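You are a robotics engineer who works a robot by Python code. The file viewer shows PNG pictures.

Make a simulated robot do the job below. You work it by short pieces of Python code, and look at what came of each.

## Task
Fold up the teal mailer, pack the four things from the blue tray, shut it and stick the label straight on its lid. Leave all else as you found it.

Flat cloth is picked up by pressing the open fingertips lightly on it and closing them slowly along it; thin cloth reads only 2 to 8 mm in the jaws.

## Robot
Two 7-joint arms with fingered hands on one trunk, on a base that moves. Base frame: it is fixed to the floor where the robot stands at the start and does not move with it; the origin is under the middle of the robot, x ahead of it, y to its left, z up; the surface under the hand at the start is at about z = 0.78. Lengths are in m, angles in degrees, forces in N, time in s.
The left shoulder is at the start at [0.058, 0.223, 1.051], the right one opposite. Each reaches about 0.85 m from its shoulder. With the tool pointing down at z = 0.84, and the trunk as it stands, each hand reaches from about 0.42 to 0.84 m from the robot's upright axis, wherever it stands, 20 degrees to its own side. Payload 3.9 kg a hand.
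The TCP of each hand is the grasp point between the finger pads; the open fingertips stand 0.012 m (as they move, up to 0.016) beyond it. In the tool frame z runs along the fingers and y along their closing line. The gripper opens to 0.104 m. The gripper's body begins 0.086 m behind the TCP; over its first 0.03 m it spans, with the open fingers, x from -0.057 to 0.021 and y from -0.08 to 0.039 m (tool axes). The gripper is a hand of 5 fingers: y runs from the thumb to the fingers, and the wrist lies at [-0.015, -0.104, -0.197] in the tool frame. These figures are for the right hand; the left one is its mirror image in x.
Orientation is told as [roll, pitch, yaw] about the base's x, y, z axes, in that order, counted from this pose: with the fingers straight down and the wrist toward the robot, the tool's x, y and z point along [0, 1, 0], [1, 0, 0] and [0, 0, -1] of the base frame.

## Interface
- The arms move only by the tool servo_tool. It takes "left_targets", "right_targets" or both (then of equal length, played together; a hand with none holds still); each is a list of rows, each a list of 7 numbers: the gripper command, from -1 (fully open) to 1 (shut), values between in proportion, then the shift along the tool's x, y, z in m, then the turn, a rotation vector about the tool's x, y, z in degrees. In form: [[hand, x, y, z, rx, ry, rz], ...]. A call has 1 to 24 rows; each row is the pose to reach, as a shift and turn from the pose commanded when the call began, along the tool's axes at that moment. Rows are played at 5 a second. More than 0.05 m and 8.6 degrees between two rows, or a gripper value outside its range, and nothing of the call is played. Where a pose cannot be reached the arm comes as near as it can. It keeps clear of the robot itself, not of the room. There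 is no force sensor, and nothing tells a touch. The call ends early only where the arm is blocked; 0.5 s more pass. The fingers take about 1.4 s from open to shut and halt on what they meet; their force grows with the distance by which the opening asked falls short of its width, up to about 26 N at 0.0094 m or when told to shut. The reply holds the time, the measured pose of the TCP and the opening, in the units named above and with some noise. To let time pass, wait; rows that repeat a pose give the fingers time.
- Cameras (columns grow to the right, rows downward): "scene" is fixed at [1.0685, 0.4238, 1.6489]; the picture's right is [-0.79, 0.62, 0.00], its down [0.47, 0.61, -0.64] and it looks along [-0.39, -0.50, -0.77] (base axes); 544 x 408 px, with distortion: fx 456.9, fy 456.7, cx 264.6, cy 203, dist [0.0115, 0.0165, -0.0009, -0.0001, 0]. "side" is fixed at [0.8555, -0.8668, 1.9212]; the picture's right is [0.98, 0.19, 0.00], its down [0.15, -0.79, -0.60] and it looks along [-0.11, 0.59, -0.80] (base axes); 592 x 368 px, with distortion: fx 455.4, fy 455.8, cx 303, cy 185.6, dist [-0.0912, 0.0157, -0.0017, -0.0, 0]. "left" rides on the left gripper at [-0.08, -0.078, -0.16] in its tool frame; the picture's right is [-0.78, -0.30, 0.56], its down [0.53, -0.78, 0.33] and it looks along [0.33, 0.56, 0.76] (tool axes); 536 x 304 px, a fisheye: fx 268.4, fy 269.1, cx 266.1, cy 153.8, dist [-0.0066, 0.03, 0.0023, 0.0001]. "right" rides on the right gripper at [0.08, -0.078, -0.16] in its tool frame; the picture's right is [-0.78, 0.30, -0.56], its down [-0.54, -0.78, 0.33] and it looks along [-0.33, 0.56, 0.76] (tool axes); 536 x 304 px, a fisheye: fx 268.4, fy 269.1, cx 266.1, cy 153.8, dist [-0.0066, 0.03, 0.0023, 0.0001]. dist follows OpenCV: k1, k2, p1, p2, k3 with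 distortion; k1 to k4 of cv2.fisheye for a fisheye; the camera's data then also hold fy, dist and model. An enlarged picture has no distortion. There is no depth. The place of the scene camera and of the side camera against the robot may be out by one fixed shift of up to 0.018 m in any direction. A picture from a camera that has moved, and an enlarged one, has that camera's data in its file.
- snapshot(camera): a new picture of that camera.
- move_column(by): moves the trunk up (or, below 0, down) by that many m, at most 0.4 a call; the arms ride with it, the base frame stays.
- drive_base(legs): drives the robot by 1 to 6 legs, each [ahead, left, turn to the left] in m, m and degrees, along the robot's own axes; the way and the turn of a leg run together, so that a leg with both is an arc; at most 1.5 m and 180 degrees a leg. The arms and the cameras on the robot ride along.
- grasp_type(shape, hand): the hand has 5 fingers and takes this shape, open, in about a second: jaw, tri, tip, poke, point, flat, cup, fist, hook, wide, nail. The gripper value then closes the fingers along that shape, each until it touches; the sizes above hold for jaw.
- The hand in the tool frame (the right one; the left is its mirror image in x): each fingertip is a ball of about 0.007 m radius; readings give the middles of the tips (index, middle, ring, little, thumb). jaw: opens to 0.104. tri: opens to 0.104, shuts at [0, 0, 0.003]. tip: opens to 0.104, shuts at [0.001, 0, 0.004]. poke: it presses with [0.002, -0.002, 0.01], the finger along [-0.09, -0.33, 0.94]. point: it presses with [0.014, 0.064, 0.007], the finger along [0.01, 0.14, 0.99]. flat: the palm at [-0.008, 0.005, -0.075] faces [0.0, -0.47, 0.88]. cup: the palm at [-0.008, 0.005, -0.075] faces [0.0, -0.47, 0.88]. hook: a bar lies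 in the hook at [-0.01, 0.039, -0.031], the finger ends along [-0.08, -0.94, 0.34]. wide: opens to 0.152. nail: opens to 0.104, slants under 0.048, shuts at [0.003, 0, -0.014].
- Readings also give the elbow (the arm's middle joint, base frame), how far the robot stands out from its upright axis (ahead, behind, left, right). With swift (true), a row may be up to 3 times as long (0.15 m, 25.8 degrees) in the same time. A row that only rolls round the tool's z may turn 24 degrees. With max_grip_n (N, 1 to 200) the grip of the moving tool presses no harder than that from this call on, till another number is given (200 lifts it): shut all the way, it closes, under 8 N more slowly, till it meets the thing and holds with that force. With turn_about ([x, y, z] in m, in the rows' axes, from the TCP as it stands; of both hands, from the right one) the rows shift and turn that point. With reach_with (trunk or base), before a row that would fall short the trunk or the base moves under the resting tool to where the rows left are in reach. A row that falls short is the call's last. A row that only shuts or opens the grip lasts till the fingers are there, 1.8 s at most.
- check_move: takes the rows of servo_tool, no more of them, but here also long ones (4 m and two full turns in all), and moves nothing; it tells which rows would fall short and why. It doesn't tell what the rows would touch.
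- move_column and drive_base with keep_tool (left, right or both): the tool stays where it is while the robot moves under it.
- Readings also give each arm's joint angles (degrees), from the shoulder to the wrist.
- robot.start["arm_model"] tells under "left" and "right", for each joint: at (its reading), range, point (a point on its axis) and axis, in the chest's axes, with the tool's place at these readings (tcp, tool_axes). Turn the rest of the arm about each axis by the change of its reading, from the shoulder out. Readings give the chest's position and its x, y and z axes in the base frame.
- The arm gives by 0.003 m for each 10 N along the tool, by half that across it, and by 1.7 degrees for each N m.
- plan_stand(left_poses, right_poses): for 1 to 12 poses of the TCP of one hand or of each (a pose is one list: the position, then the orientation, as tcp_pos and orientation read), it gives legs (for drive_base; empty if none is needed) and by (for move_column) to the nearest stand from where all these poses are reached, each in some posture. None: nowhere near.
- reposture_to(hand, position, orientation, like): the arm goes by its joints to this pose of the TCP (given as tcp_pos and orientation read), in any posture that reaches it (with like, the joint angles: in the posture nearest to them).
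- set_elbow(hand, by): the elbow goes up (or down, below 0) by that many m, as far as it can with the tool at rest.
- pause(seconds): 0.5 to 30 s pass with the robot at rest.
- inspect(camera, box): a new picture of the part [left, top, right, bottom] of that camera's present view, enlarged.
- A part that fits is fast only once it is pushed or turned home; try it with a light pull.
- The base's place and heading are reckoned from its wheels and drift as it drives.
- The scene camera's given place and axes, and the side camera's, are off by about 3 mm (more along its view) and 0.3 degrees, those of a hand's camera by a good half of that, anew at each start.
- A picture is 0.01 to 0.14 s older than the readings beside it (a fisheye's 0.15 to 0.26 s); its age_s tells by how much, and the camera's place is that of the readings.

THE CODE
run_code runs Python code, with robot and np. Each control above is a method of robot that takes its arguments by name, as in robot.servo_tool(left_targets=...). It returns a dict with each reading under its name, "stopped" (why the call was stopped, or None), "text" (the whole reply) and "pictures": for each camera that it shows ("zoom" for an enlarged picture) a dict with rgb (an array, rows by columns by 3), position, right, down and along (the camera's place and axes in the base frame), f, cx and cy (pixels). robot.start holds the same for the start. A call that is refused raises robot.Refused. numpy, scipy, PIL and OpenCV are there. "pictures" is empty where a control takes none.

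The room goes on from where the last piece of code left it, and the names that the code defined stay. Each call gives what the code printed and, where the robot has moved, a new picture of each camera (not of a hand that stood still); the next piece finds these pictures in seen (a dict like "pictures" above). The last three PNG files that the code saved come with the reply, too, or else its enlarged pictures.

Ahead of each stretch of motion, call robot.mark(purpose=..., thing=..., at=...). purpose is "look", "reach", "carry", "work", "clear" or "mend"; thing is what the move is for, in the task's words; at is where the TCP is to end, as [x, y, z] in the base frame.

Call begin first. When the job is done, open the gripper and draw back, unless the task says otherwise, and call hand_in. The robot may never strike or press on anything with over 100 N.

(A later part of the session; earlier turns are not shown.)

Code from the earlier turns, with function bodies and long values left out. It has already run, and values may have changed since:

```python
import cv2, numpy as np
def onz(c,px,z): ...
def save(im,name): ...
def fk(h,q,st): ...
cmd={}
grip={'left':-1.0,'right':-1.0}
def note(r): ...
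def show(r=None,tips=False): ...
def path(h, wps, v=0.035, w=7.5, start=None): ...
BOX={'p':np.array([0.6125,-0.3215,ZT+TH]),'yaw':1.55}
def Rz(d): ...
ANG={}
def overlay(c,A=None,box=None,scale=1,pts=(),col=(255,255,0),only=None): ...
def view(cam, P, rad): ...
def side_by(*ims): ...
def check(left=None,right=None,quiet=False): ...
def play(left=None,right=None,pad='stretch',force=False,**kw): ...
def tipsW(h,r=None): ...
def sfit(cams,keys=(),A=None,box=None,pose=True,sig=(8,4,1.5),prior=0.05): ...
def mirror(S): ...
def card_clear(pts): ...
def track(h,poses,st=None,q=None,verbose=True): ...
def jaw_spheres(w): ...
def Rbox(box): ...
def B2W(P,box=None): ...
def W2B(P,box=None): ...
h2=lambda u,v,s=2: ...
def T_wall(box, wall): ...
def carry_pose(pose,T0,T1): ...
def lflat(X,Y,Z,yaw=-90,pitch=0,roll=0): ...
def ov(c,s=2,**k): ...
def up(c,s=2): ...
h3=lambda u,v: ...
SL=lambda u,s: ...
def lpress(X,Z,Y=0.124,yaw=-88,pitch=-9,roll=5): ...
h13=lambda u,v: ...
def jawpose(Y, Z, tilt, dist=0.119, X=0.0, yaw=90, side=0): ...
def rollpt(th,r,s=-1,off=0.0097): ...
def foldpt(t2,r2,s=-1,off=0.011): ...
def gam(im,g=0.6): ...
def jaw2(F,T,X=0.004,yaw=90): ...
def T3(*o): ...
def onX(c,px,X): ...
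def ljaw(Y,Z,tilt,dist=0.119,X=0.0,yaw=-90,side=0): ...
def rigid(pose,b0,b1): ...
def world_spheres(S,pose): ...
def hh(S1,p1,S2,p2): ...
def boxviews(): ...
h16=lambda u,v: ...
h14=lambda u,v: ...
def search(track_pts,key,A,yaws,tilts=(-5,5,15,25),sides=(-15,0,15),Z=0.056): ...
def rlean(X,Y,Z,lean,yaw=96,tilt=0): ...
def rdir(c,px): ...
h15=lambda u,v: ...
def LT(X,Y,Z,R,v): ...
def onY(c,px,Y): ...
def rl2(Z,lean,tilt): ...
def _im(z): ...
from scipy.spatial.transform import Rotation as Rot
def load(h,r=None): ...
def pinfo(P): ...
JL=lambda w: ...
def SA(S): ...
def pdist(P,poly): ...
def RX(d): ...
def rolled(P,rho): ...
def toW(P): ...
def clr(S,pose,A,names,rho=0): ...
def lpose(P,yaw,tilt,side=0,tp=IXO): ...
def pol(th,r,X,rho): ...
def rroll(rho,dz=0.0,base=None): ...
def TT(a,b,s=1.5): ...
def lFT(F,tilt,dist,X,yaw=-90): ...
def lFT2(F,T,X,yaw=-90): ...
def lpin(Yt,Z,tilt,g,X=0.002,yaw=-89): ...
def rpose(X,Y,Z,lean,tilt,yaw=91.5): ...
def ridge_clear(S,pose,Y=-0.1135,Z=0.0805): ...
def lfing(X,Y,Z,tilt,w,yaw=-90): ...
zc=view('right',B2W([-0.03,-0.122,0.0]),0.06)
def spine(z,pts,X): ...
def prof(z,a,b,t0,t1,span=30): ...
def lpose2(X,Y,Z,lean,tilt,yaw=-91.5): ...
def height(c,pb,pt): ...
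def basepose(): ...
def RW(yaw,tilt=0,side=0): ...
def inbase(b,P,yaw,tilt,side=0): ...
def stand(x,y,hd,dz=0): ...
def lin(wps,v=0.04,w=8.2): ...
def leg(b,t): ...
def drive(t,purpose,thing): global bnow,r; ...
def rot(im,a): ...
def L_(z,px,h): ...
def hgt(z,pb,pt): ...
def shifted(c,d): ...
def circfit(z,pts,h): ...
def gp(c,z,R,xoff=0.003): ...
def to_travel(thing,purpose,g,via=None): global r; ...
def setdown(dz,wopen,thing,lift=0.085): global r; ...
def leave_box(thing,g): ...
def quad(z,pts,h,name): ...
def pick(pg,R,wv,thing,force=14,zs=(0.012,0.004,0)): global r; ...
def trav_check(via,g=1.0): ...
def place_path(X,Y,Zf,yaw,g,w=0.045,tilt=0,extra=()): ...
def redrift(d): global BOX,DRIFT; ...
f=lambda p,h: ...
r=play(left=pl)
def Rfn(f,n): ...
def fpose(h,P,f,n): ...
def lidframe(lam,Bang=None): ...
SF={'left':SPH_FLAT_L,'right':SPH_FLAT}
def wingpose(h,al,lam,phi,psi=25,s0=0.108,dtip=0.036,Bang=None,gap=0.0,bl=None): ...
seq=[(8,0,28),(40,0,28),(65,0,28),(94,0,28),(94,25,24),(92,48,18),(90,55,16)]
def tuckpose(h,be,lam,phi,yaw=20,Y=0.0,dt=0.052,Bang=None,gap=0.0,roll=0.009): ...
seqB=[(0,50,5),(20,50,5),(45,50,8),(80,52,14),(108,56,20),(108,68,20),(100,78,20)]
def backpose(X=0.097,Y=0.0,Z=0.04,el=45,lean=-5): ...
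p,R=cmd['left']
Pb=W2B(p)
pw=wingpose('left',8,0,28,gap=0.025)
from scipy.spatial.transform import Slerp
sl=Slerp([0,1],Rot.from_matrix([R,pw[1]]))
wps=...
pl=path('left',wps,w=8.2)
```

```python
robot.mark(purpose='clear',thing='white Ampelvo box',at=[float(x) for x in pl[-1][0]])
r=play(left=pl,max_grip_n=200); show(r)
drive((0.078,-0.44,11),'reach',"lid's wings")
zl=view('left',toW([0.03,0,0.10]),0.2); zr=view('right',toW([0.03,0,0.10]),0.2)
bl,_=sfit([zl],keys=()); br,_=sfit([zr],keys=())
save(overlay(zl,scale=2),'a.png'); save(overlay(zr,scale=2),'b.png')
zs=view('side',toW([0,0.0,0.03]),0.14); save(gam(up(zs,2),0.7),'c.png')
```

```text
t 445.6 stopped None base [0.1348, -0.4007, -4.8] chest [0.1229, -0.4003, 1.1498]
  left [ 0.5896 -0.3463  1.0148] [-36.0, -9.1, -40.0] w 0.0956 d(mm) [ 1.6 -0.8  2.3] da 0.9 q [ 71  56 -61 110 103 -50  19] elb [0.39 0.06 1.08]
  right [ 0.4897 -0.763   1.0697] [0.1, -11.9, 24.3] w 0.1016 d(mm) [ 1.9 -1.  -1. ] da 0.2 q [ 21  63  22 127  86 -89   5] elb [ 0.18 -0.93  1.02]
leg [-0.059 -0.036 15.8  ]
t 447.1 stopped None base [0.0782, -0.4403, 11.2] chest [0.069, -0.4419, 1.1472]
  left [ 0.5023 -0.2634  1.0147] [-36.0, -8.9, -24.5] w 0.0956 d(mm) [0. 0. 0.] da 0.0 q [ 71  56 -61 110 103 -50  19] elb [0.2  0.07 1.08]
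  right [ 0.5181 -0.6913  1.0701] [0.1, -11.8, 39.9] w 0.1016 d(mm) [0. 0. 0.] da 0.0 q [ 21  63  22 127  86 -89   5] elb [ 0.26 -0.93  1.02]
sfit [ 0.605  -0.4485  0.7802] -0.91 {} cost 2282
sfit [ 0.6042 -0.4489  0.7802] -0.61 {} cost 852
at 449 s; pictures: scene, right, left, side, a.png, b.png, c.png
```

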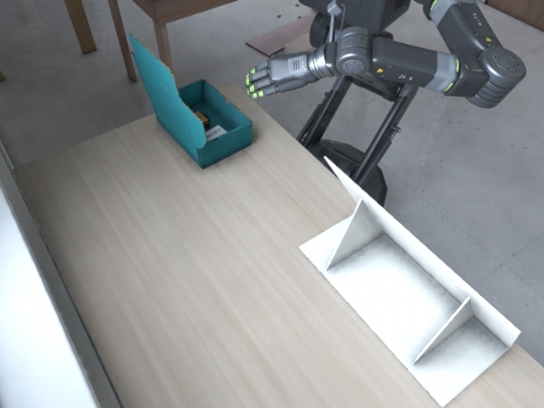

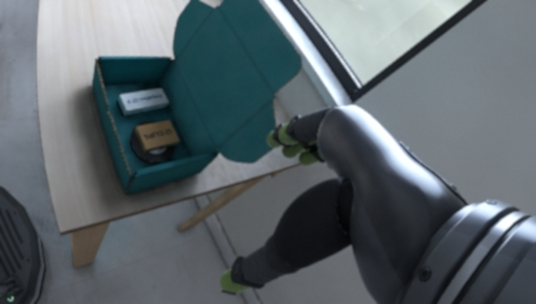

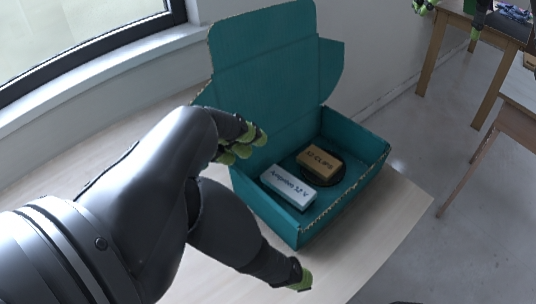

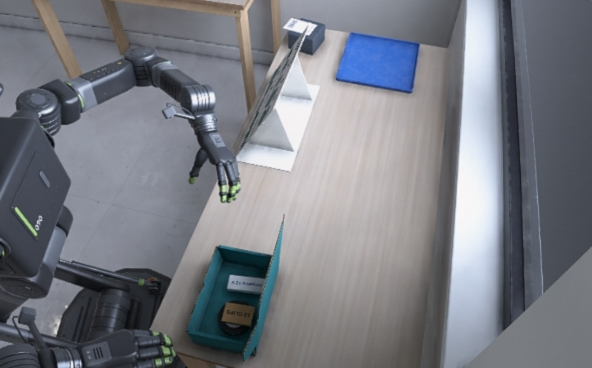

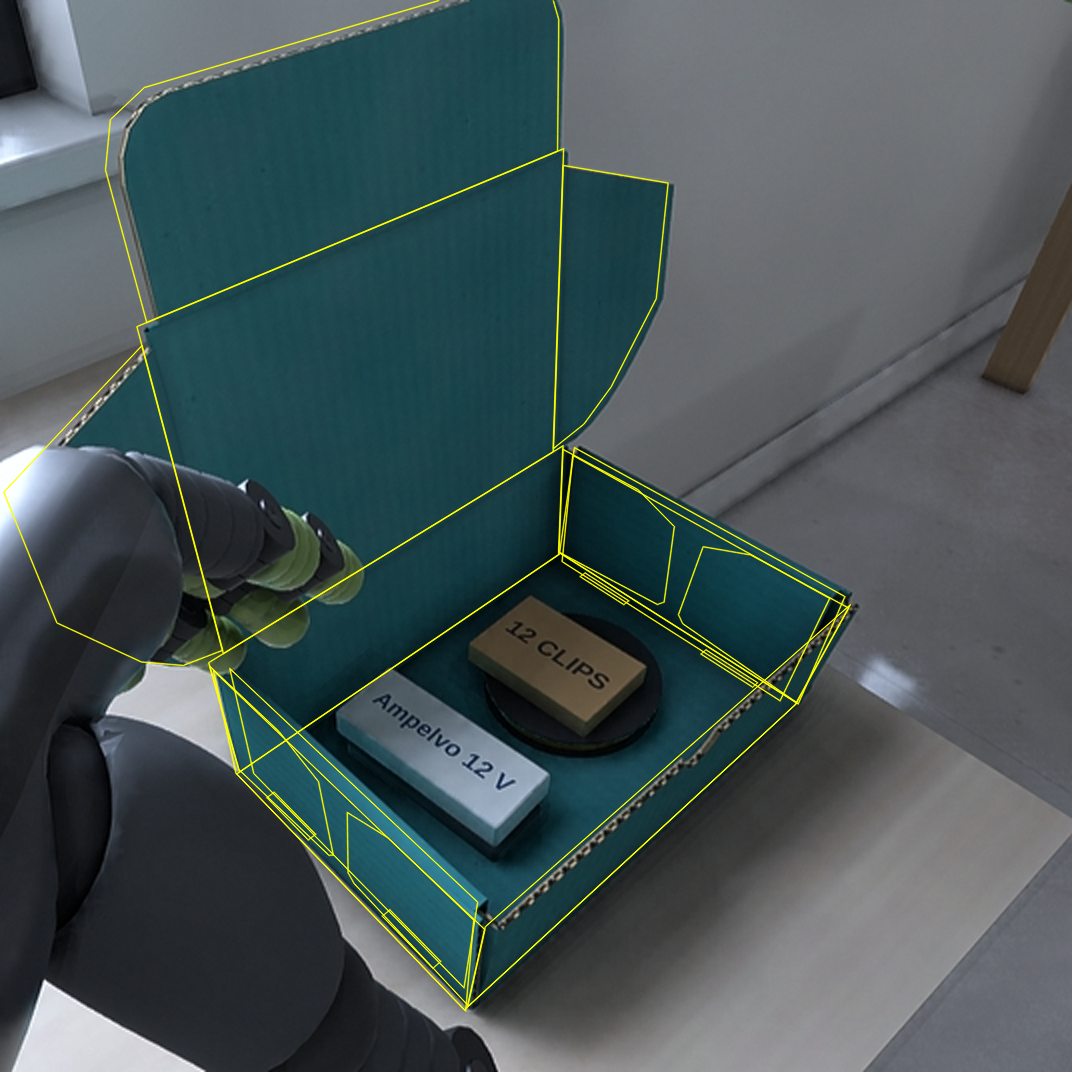

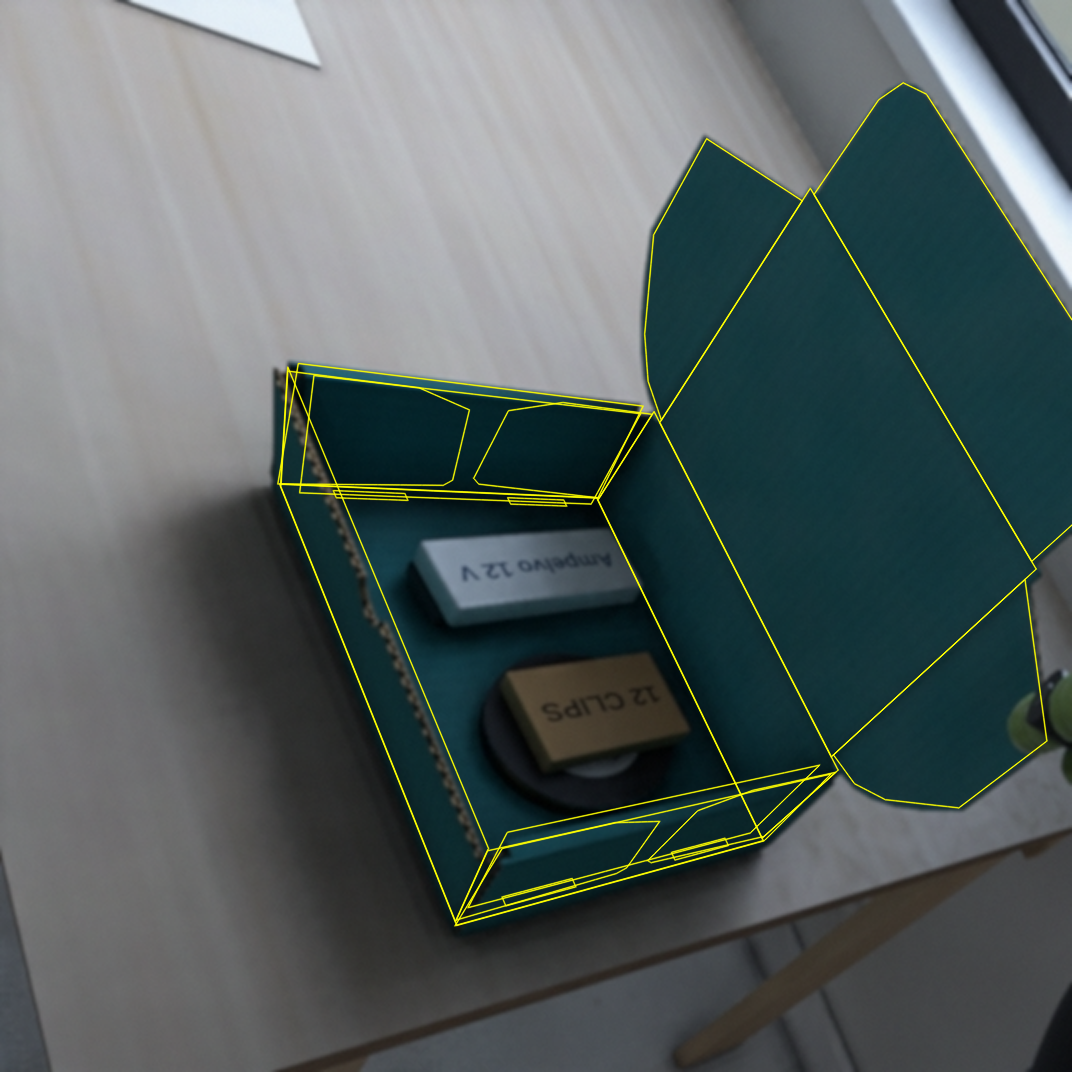

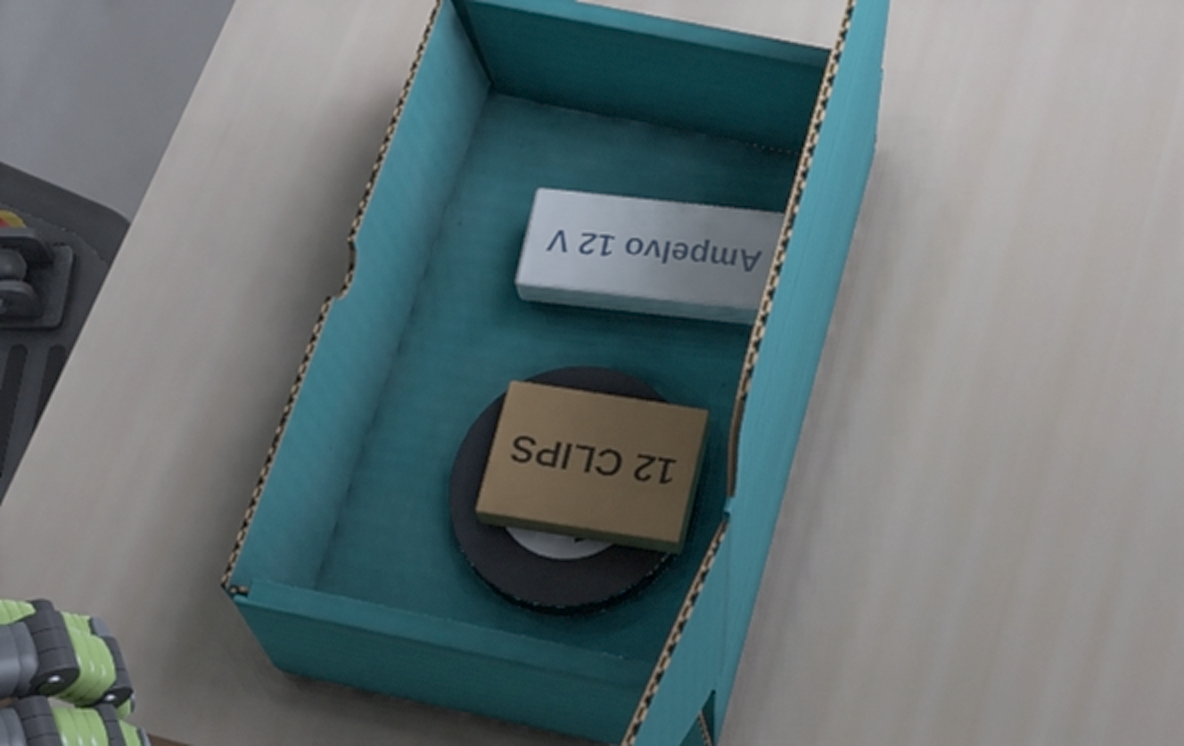

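```python
redrift((-0.0015,-0.0026))
pre={h:wingpose(h,8,0,28,s0=0.106,gap=0.014) for h in ('left','right')}
robot.mark(purpose='reach',thing="lid's wings",at=[float(x) for x in pre['left'][0]])
for h in ('left','right'):
    print(h,clr(SF[h],cmd[h],ANG,['wL','wR','lid','tuck']))
    r=note(robot.grasp_type(shape='flat',hand=h)); grip[h]=-1.0
show(r,tips=True)
PL={}
for h,sg in (('left',1),('right',-1)):
    p,R=pre[h]; via=(p+Rz(BOX['yaw'])@np.array([-0.035,sg*0.028,0.012]),R,-1.0,0.04)
    PL[h]=path(h,[via,(p,R,-1.0,0.025)],w=8.2)
    print(h,len(PL[h]),[min((v,k) for k,v in clr(SF[h],q,ANG,['oL','oR','F','wL','wR','lid','tuck']).items()) for q in PL[h]])
    t=track(h,[q[:2] for q in PL[h]],verbose=False); print(np.round(t[-1]),min(card_clear(fk(h,q,r)[2]) for q in t))
print(check(PL['left'],PL['right']))
```

```text
DRIFT [0.0049 0.0056 0.    ] {'p': array([ 0.605 , -0.4484,  0.7802]), 'yaw': -0.85}
left {'wL': 96, 'wR': 281, 'lid': 112, 'tuck': 113, 'tab': 232}
right {'wL': 323, 'wR': 145, 'lid': 153, 'tuck': 136, 'tab': 319}
t 451.1 stopped None base [0.078, -0.4404, 11.2] chest [0.067, -0.4428, 1.1481]
  left [ 0.5026 -0.2644  1.0147] [-35.9, -8.9, -24.5] w 0.0001 d(mm) [ 0.3 -1.   0. ] da 0.1 q [ 71  56 -61 110 103 -50  19] elb [0.2  0.07 1.08]
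    tips [[-0.0112, 0.0975, -0.0252], [0.0115, 0.1045, -0.0179], [0.0317, 0.0967, -0.0228], [0.0554, 0.0725, -0.033], [-0.0415, 0.0572, -0.0469]]
  right [ 0.518  -0.6936  1.0711] [0.1, -11.8, 39.7] w 0.0001 d(mm) [-0.1 -2.3  1. ] da 0.2 q [ 21  63  22 127  86 -89   5] elb [ 0.26 -0.93  1.02]
    tips [[0.0114, 0.0917, -0.0188], [-0.0094, 0.1017, -0.0152], [-0.0319, 0.0924, -0.0171], [-0.0536, 0.0722, -0.0315], [0.0483, 0.0519, -0.045]]
left 11 [(82, 'wL'), (70, 'wL'), (58, 'wL'), (46, 'wL'), (35, 'wL'), (28, 'wL'), (24, 'wL'), (24, 'wL'), (26, 'wL'), (19, 'wL'), (12, 'wL')]
[ 71.  39. -69.  93.  79. -33.  92.] 0.1334061455582731
right 15 [(127, 'tuck'), (120, 'tuck'), (114, 'tuck'), (103, 'wR'), (93, 'wR'), (82, 'wR'), (72, 'wR'), (62, 'wR'), (52, 'wR'), (43, 'wR'), (36, 'wR'), (30, 'wR'), (27, 'wR'), (19, 'wR'), (12, 'wR')]
[ 21.  31.  11. 114.  58. -73.  81.] 0.7169634729651593
True
at 451 s; pictures: scene, right, left, side
```

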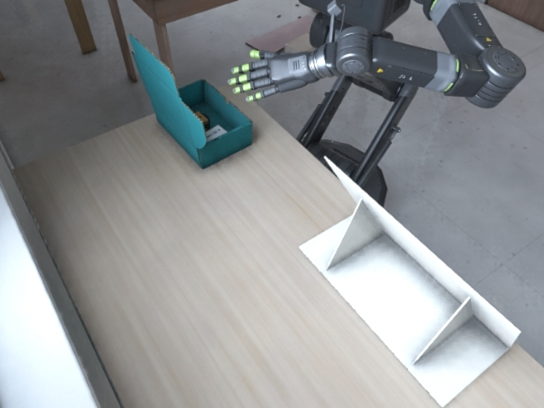

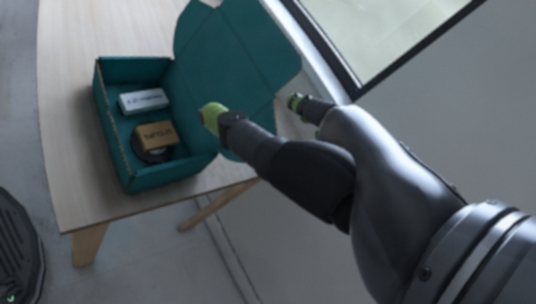

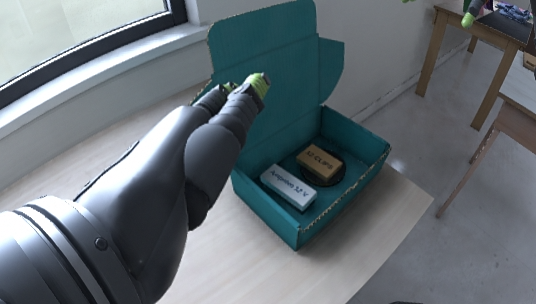

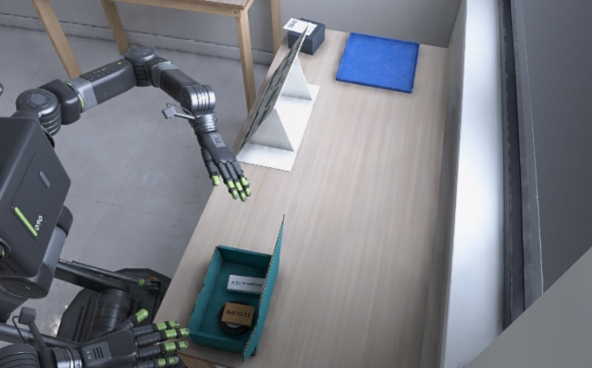

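```python
robot.mark(purpose='reach',thing="lid's wings",at=[float(x) for x in pre['left'][0]])
r=play(PL['left'],PL['right']); show(r,tips=True)
def tipsB(h): return np.round(np.array([W2B(t) for t in tipsW(h)]),4)
def lookw(scale=2,A=None):
    global zs,zc,zl,zr
    zs=view('side',toW([0.04,0,0.13]),0.24); zc=view('scene',toW([0.04,0,0.13]),0.22)
    zl=view('left',toW([0.06,0.10,0.13]),0.11); zr=view('right',toW([0.06,-0.10,0.13]),0.11)
    on=('lid','wL','wR','tuck','F')
    save(gam(overlay(zs,A=A,scale=scale,only=on),0.75),'a.png'); save(gam(overlay(zc,A=A,scale=scale,only=on),0.75),'b.png')
    save(gam(side_by(overlay(zl,A=A,only=on),overlay(zr,A=A,only=on)),0.7),'c.png')
lookw()
for h in ('left','right'): print(h,tipsB(h).tolist())
```

```text
t 454.7 stopped None base [0.078, -0.4404, 11.2] chest [0.0673, -0.4412, 1.1486]
  left [ 0.6475 -0.3082  1.0001] [-72.8, 23.0, 17.5] w 0.0001 d(mm) [-1.3  1.3 -1.6] da 0.7 q [ 70  40 -69  94  77 -34  95] elb [0.26 0.02 1.05]
    tips [[-0.0112, 0.0975, -0.0252], [0.0113, 0.1035, -0.0165], [0.0317, 0.0967, -0.0228], [0.0554, 0.0725, -0.033], [-0.0415, 0.0572, -0.0469]]
  right [ 0.6422 -0.5882  1.0009] [73.6, 22.2, -17.4] w 0.0001 d(mm) [-2.4  0.3 -0.8] da 1.0 q [ 20  32  10 114  60 -71  81] elb [ 0.28 -0.81  0.89]
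    tips [[0.0111, 0.0978, -0.0257], [-0.0105, 0.1056, -0.0193], [-0.0316, 0.0987, -0.0234], [-0.054, 0.0729, -0.0321], [0.0412, 0.0565, -0.047]]
left [[0.1264, 0.1906, 0.2029], [0.1237, 0.1879, 0.1783], [0.1077, 0.1954, 0.1645], [0.0742, 0.202, 0.1553], [0.0998, 0.1944, 0.2507]]
right [[0.1258, -0.188, 0.2013], [0.1242, -0.1875, 0.1776], [0.1081, -0.193, 0.1628], [0.0739, -0.198, 0.1555], [0.0993, -0.1923, 0.2497]]
at 455 s; pictures: scene, right, left, side, a.png, b.png, c.png
```

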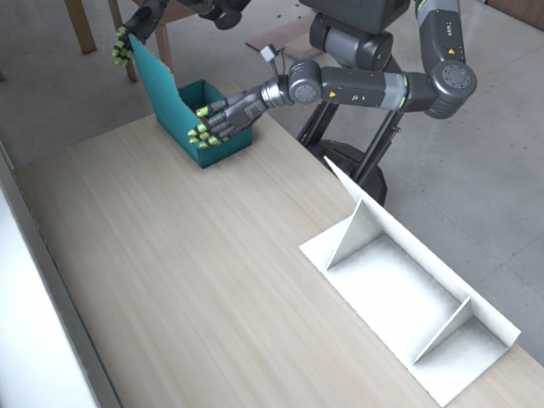

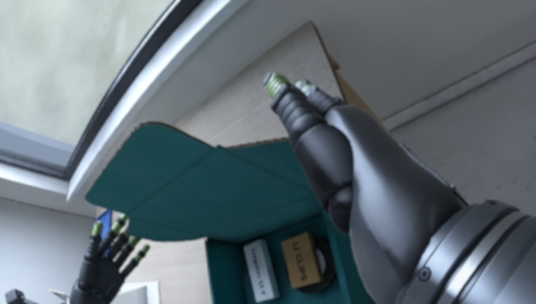

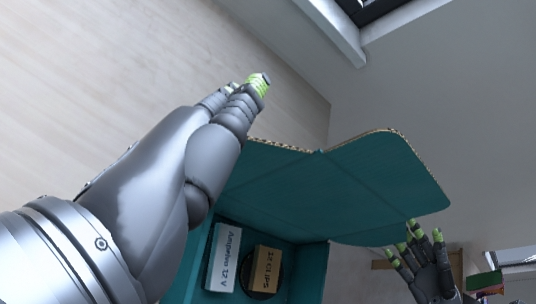

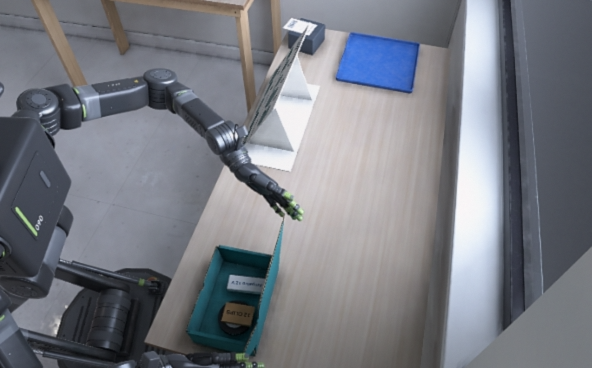

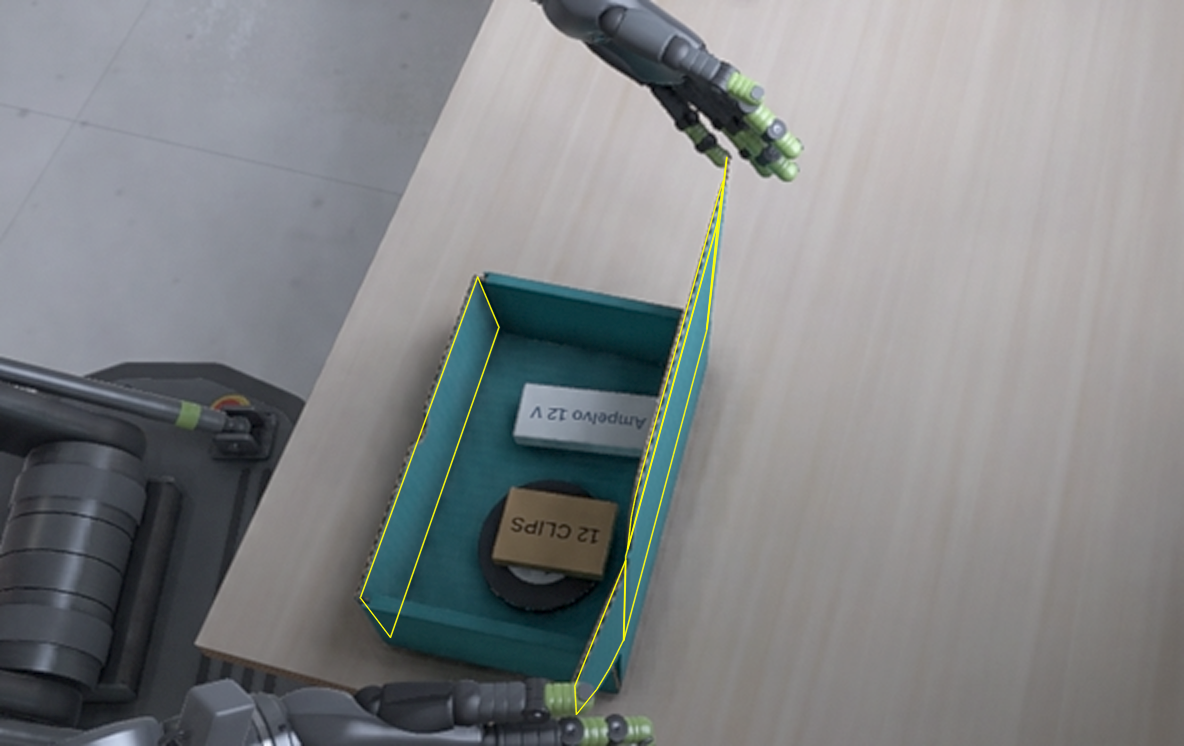

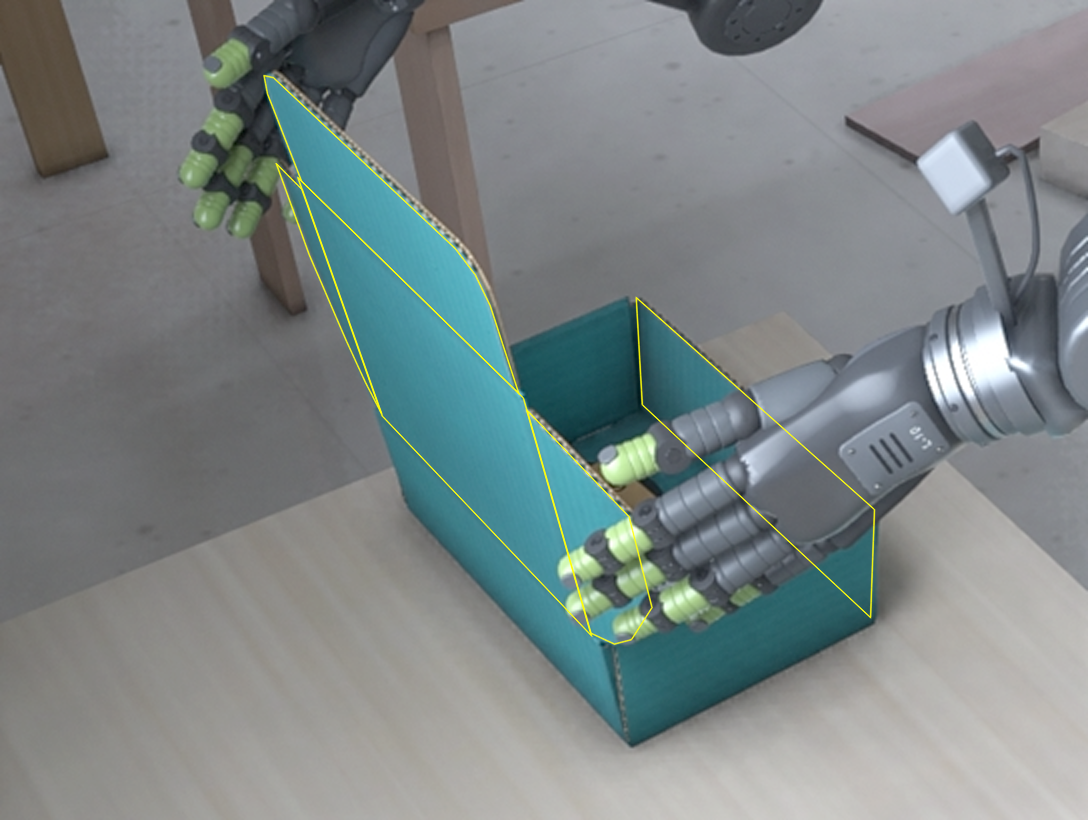

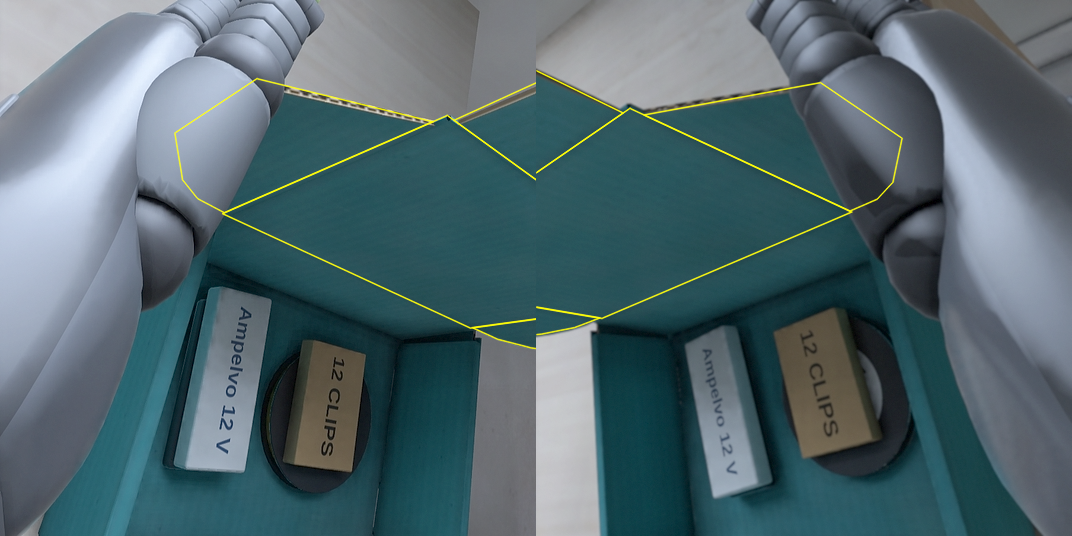

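```python
FT=np.array([-0.0108,0.1045,-0.018]); FTL=FT*[-1,1,1]
def wrows(seq,**kw): return {h:[wingpose(h,al,lam,phi,s0=0.106,gap=g,**kw)+(-1.0,) for al,lam,phi,g in seq] for h in ('left','right')}
W=wrows([(8,0,28,0.005),(10,0,28,0.0),(18,0,28,-0.001),(28,0,28,-0.001),(39,0,28,-0.001),(50,0,28,-0.001)])
robot.mark(purpose='work',thing="lid's wings",at=[float(x) for x in W['left'][-1][0]])
r=play(W['left'],W['right']); show(r,tips=True)
lookw(A=dict(ANG,wL=50,wR=50))
for h in ('left','right'): print(h,tipsB(h).tolist())
```

```text
t 456.3 stopped None base [0.078, -0.4404, 11.2] chest [0.0668, -0.441, 1.1484]
  left [ 0.5993 -0.3443  1.0062] [-72.6, 22.9, 18.5] w 0.0001 d(mm) [ 0.4  4.3 -0.9] da 1.5 q [ 68  42 -68 107  60 -38 114] elb [0.25 0.03 1.04]
    tips [[-0.0112, 0.0975, -0.0252], [0.0115, 0.1069, -0.0199], [0.0331, 0.1002, -0.0264], [0.0554, 0.0725, -0.033], [-0.0415, 0.0572, -0.0469]]
  right [ 0.5947 -0.5496  1.0061] [73.3, 22.1, -18.0] w 0.0001 d(mm) [-1.3 -1.7 -1. ] da 0.8 q [ 16  30   8 127  53 -74  90] elb [ 0.26 -0.8   0.87]
    tips [[0.0111, 0.0978, -0.0257], [-0.0106, 0.1069, -0.0209], [-0.033, 0.0992, -0.0265], [-0.054, 0.0727, -0.0327], [0.0412, 0.0565, -0.047]]
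left [[0.078, 0.1553, 0.2092], [0.0775, 0.1569, 0.1842], [0.0609, 0.1645, 0.1693], [0.0256, 0.166, 0.1617], [0.0513, 0.1585, 0.2571]]
right [[0.0774, -0.1509, 0.2068], [0.0765, -0.1524, 0.1829], [0.0588, -0.1593, 0.1677], [0.0251, -0.1612, 0.1612], [0.0507, -0.1548, 0.2552]]
at 456 s; pictures: scene, right, left, side, a.png, b.png, c.png
```

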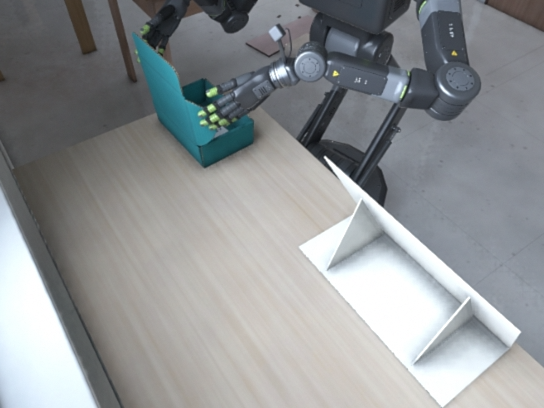

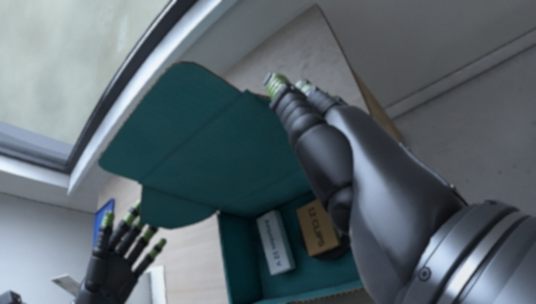

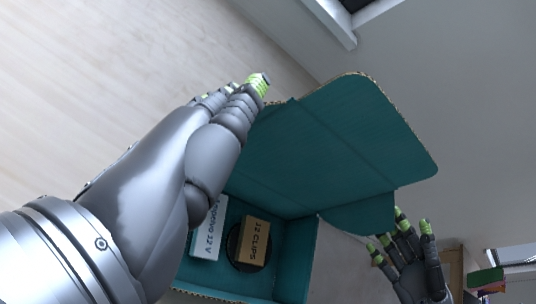

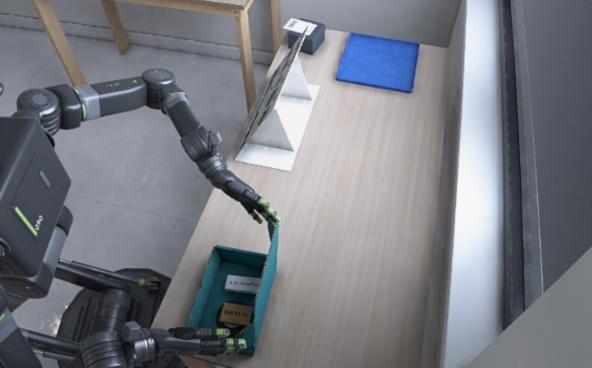

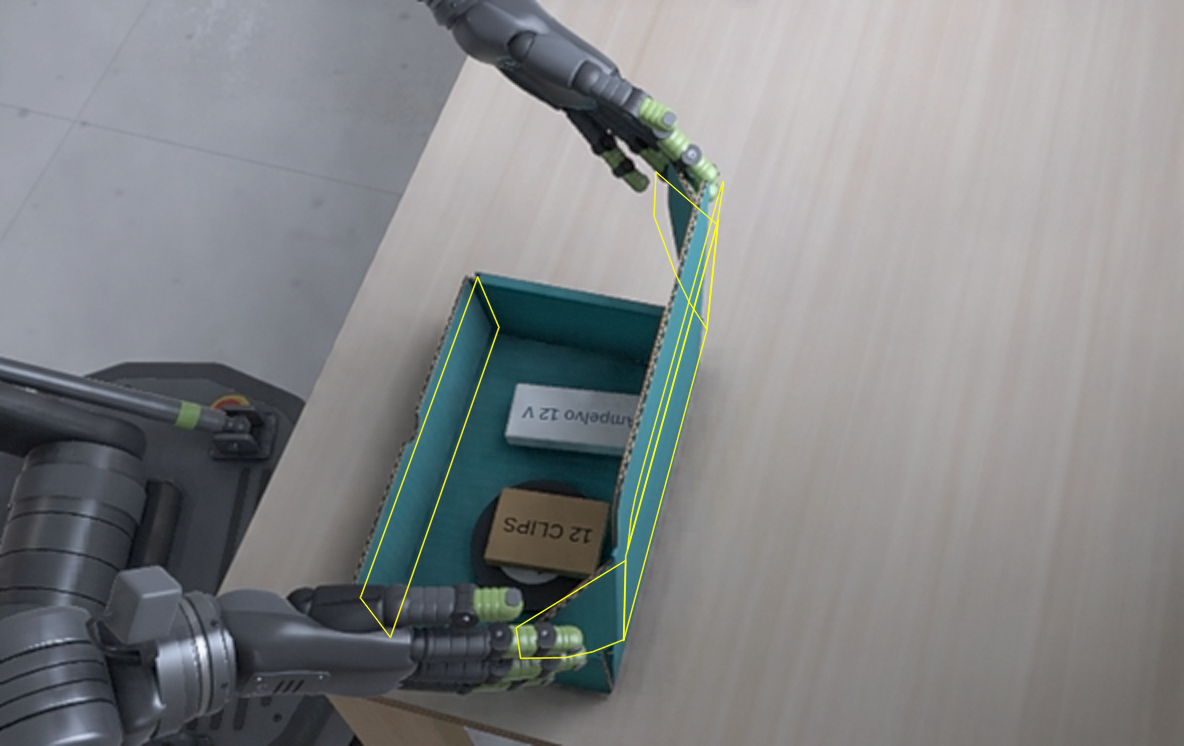

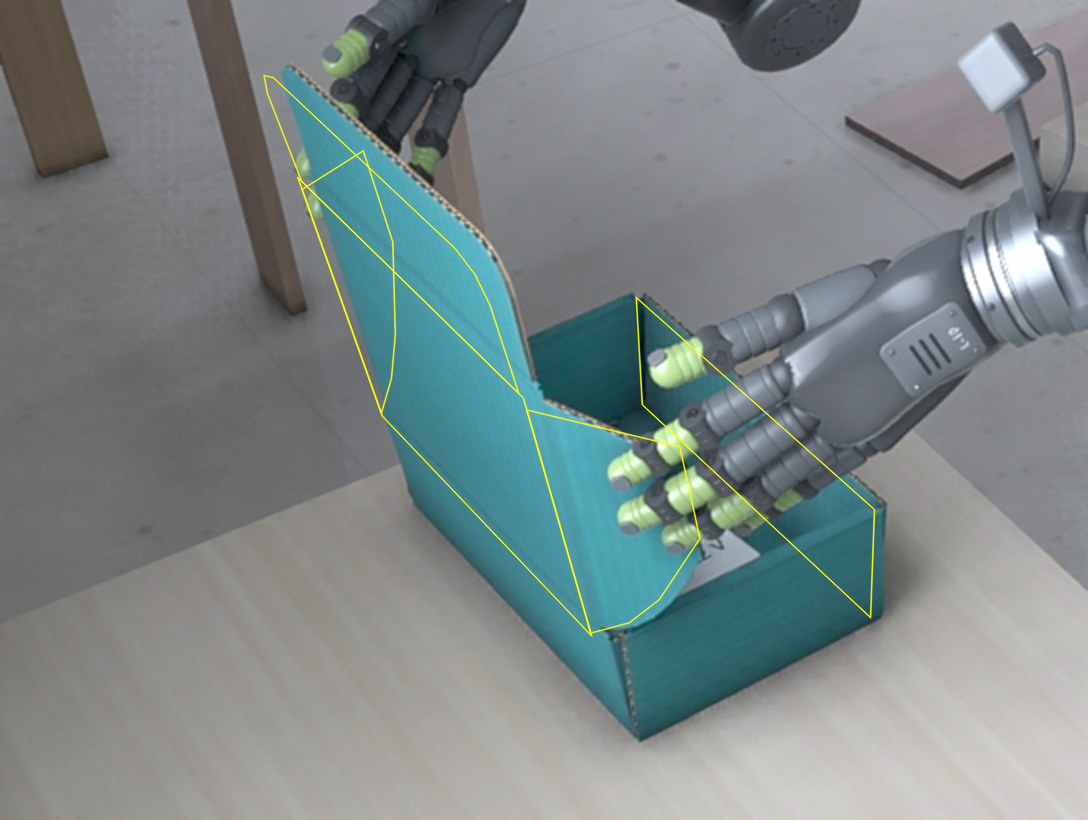

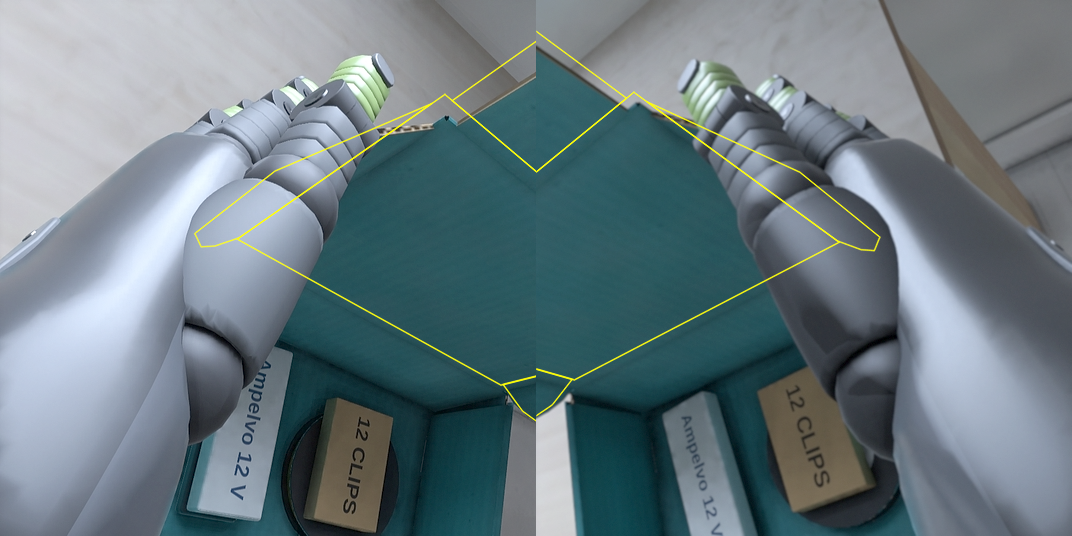

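```python
def tri(obs):
    A_=np.zeros((3,3)); b_v=np.zeros(3)
    for c,uv in obs:
        p0=np.array(c['position'],float); d=onz(c,uv,p0[2]-1.0 if np.array(c['along'])[2]<0 else p0[2]+1)-p0; d/=np.linalg.norm(d)
        M=np.eye(3)-np.outer(d,d); A_+=M; b_v+=M@p0
    return np.linalg.solve(A_,b_v)
bx,an=sfit([zs,zc],keys=('lid','wL','wR','B'),A=dict(ANG,wL=40,wR=40,lid=2))
on=('lid','wL','wR','tuck','F')
save(gam(overlay(zs,A=an,box=bx,scale=2,only=on),0.75),'a.png'); save(gam(overlay(zc,A=an,box=bx,scale=2,only=on),0.75),'b.png')
zL=view('right',toW([0.06,0.12,0.14]),0.10); zR=view('left',toW([0.06,-0.12,0.14]),0.10)
save(gam(side_by(overlay(zL,A=an,box=bx,only=on),overlay(zR,A=an,box=bx,only=on)),0.7),'c.png')
```

```text
sfit [ 0.6001 -0.4488  0.7802] -0.38 {'lid': 1.4, 'wL': 31.0, 'wR': 44.6, 'B': 84.5} cost 2780
at 456 s; pictures: a.png, b.png, c.png
```

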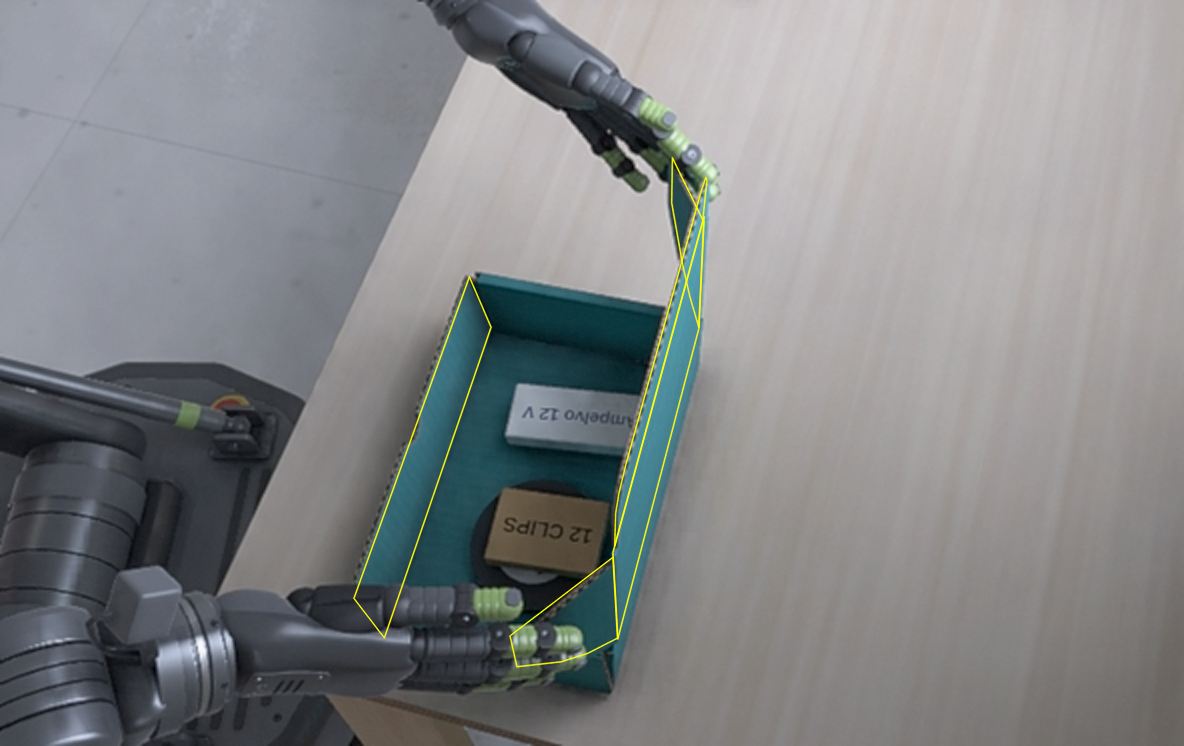

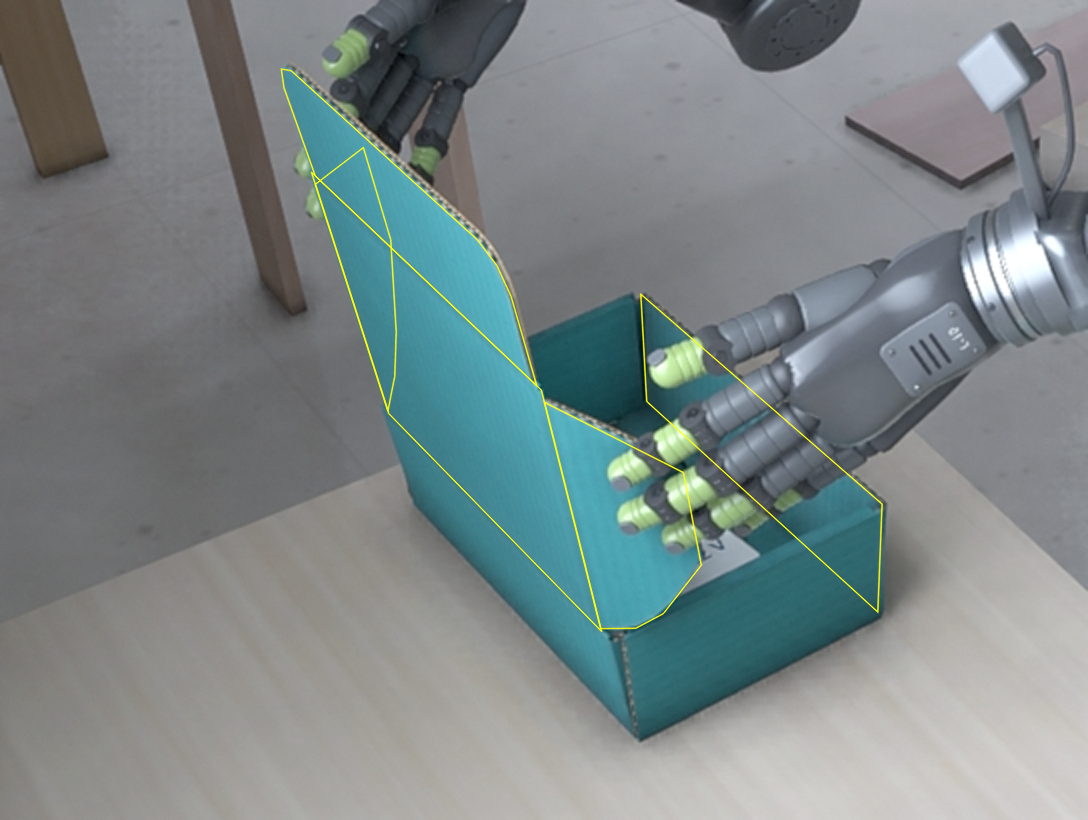

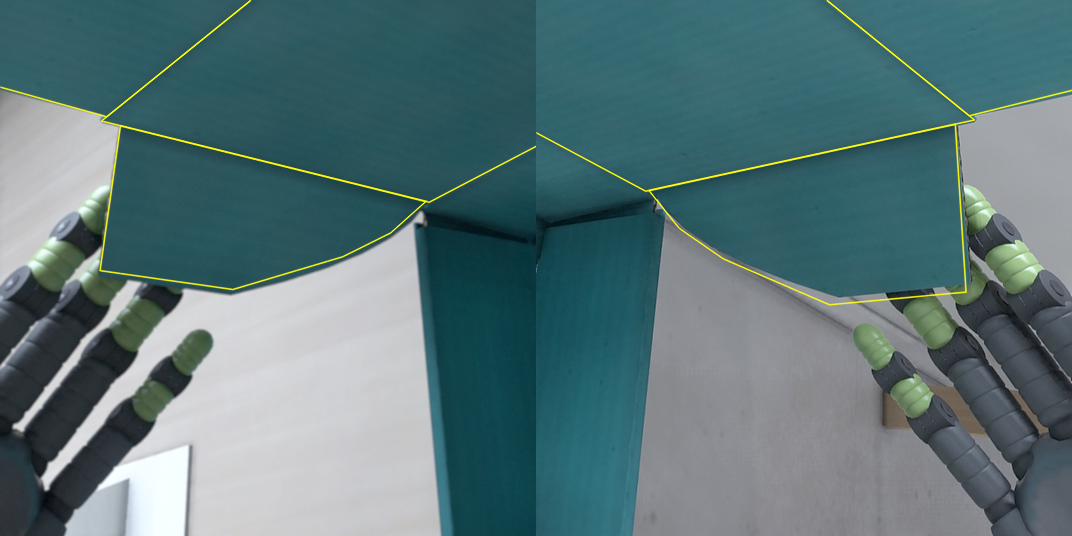

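```python
BOX['p']=np.array([0.602,-0.4486,0.7802]); BOX['yaw']=-0.6
W=wrows([(56,0,28,-0.004),(65,0,28,-0.006),(75,0,28,-0.006),(86,0,28,-0.006),(94,0,28,-0.006)],dtip=0.038)
robot.mark(purpose='work',thing="lid's wings",at=[float(x) for x in W['left'][-1][0]])
r=play(W['left'],W['right']); show(r,tips=True)
for h in ('left','right'): print(h,tipsB(h).tolist())
def lookx(A,keys=('lid','wL','wR'),fit=True,zc_=0.13):
    global zs,zc,zL,zR,bx,an
    zs=view('side',toW([0.03,0,zc_]),0.24); zc=view('scene',toW([0.03,0,zc_]),0.22)
    zL=view('right',toW([0.04,0.11,0.12]),0.10); zR=view('left',toW([0.04,-0.11,0.12]),0.10)
    bx,an=sfit([zs,zc],keys=keys,A=A) if fit else (BOX,A)
    on=('lid','wL','wR','tuck','F')
    save(gam(overlay(zs,A=an,box=bx,scale=2,only=on),0.75),'a.png'); save(gam(overlay(zc,A=an,box=bx,scale=2,only=on),0.75),'b.png')
    save(gam(side_by(overlay(zL,A=an,box=bx,only=on),overlay(zR,A=an,box=bx,only=on)),0.7),'c.png')
lookx(dict(ANG,wL=88,wR=88,lid=1.5))
```

```text
t 458.0 stopped None base [0.078, -0.4404, 11.2] chest [0.0668, -0.4412, 1.1484]
  left [ 0.5802 -0.3823  1.0077] [-72.7, 23.0, 18.3] w 0.0001 d(mm) [ 3.1  3.  -1.1] da 1.1 q [ 66  38 -67 112  50 -43 124] elb [0.27 0.01 1.03]
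    tips [[-0.0102, 0.0974, -0.0262], [0.0115, 0.1069, -0.0199], [0.0324, 0.0959, -0.0231], [0.0554, 0.0725, -0.033], [-0.0415, 0.0572, -0.0469]]
  right [ 0.573  -0.513   1.0066] [73.1, 22.2, -17.9] w 0.0958 d(mm) [-2.8 -1.6 -2.2] da 0.9 q [ 16  26   3 132  46 -76  96] elb [ 0.26 -0.78  0.87]
    tips [[0.0116, 0.0973, -0.0265], [-0.0115, 0.1066, -0.0194], [-0.0324, 0.0971, -0.0234], [-0.054, 0.0727, -0.0327], [0.0412, 0.0565, -0.047]]
left [[0.0623, 0.1178, 0.21], [0.0625, 0.1183, 0.1854], [0.0432, 0.1215, 0.1719], [0.0107, 0.1277, 0.163], [0.0364, 0.1202, 0.2584]]
right [[0.0573, -0.115, 0.2081], [0.0564, -0.1146, 0.1822], [0.038, -0.1192, 0.1686], [0.0053, -0.1248, 0.1618], [0.0312, -0.1181, 0.2557]]
sfit [ 0.5996 -0.4493  0.7802] -1.3 {'lid': 1.3, 'wL': 84.4, 'wR': 94.6} cost 2408
at 458 s; pictures: scene, right, left, side, a.png, b.png, c.png
```

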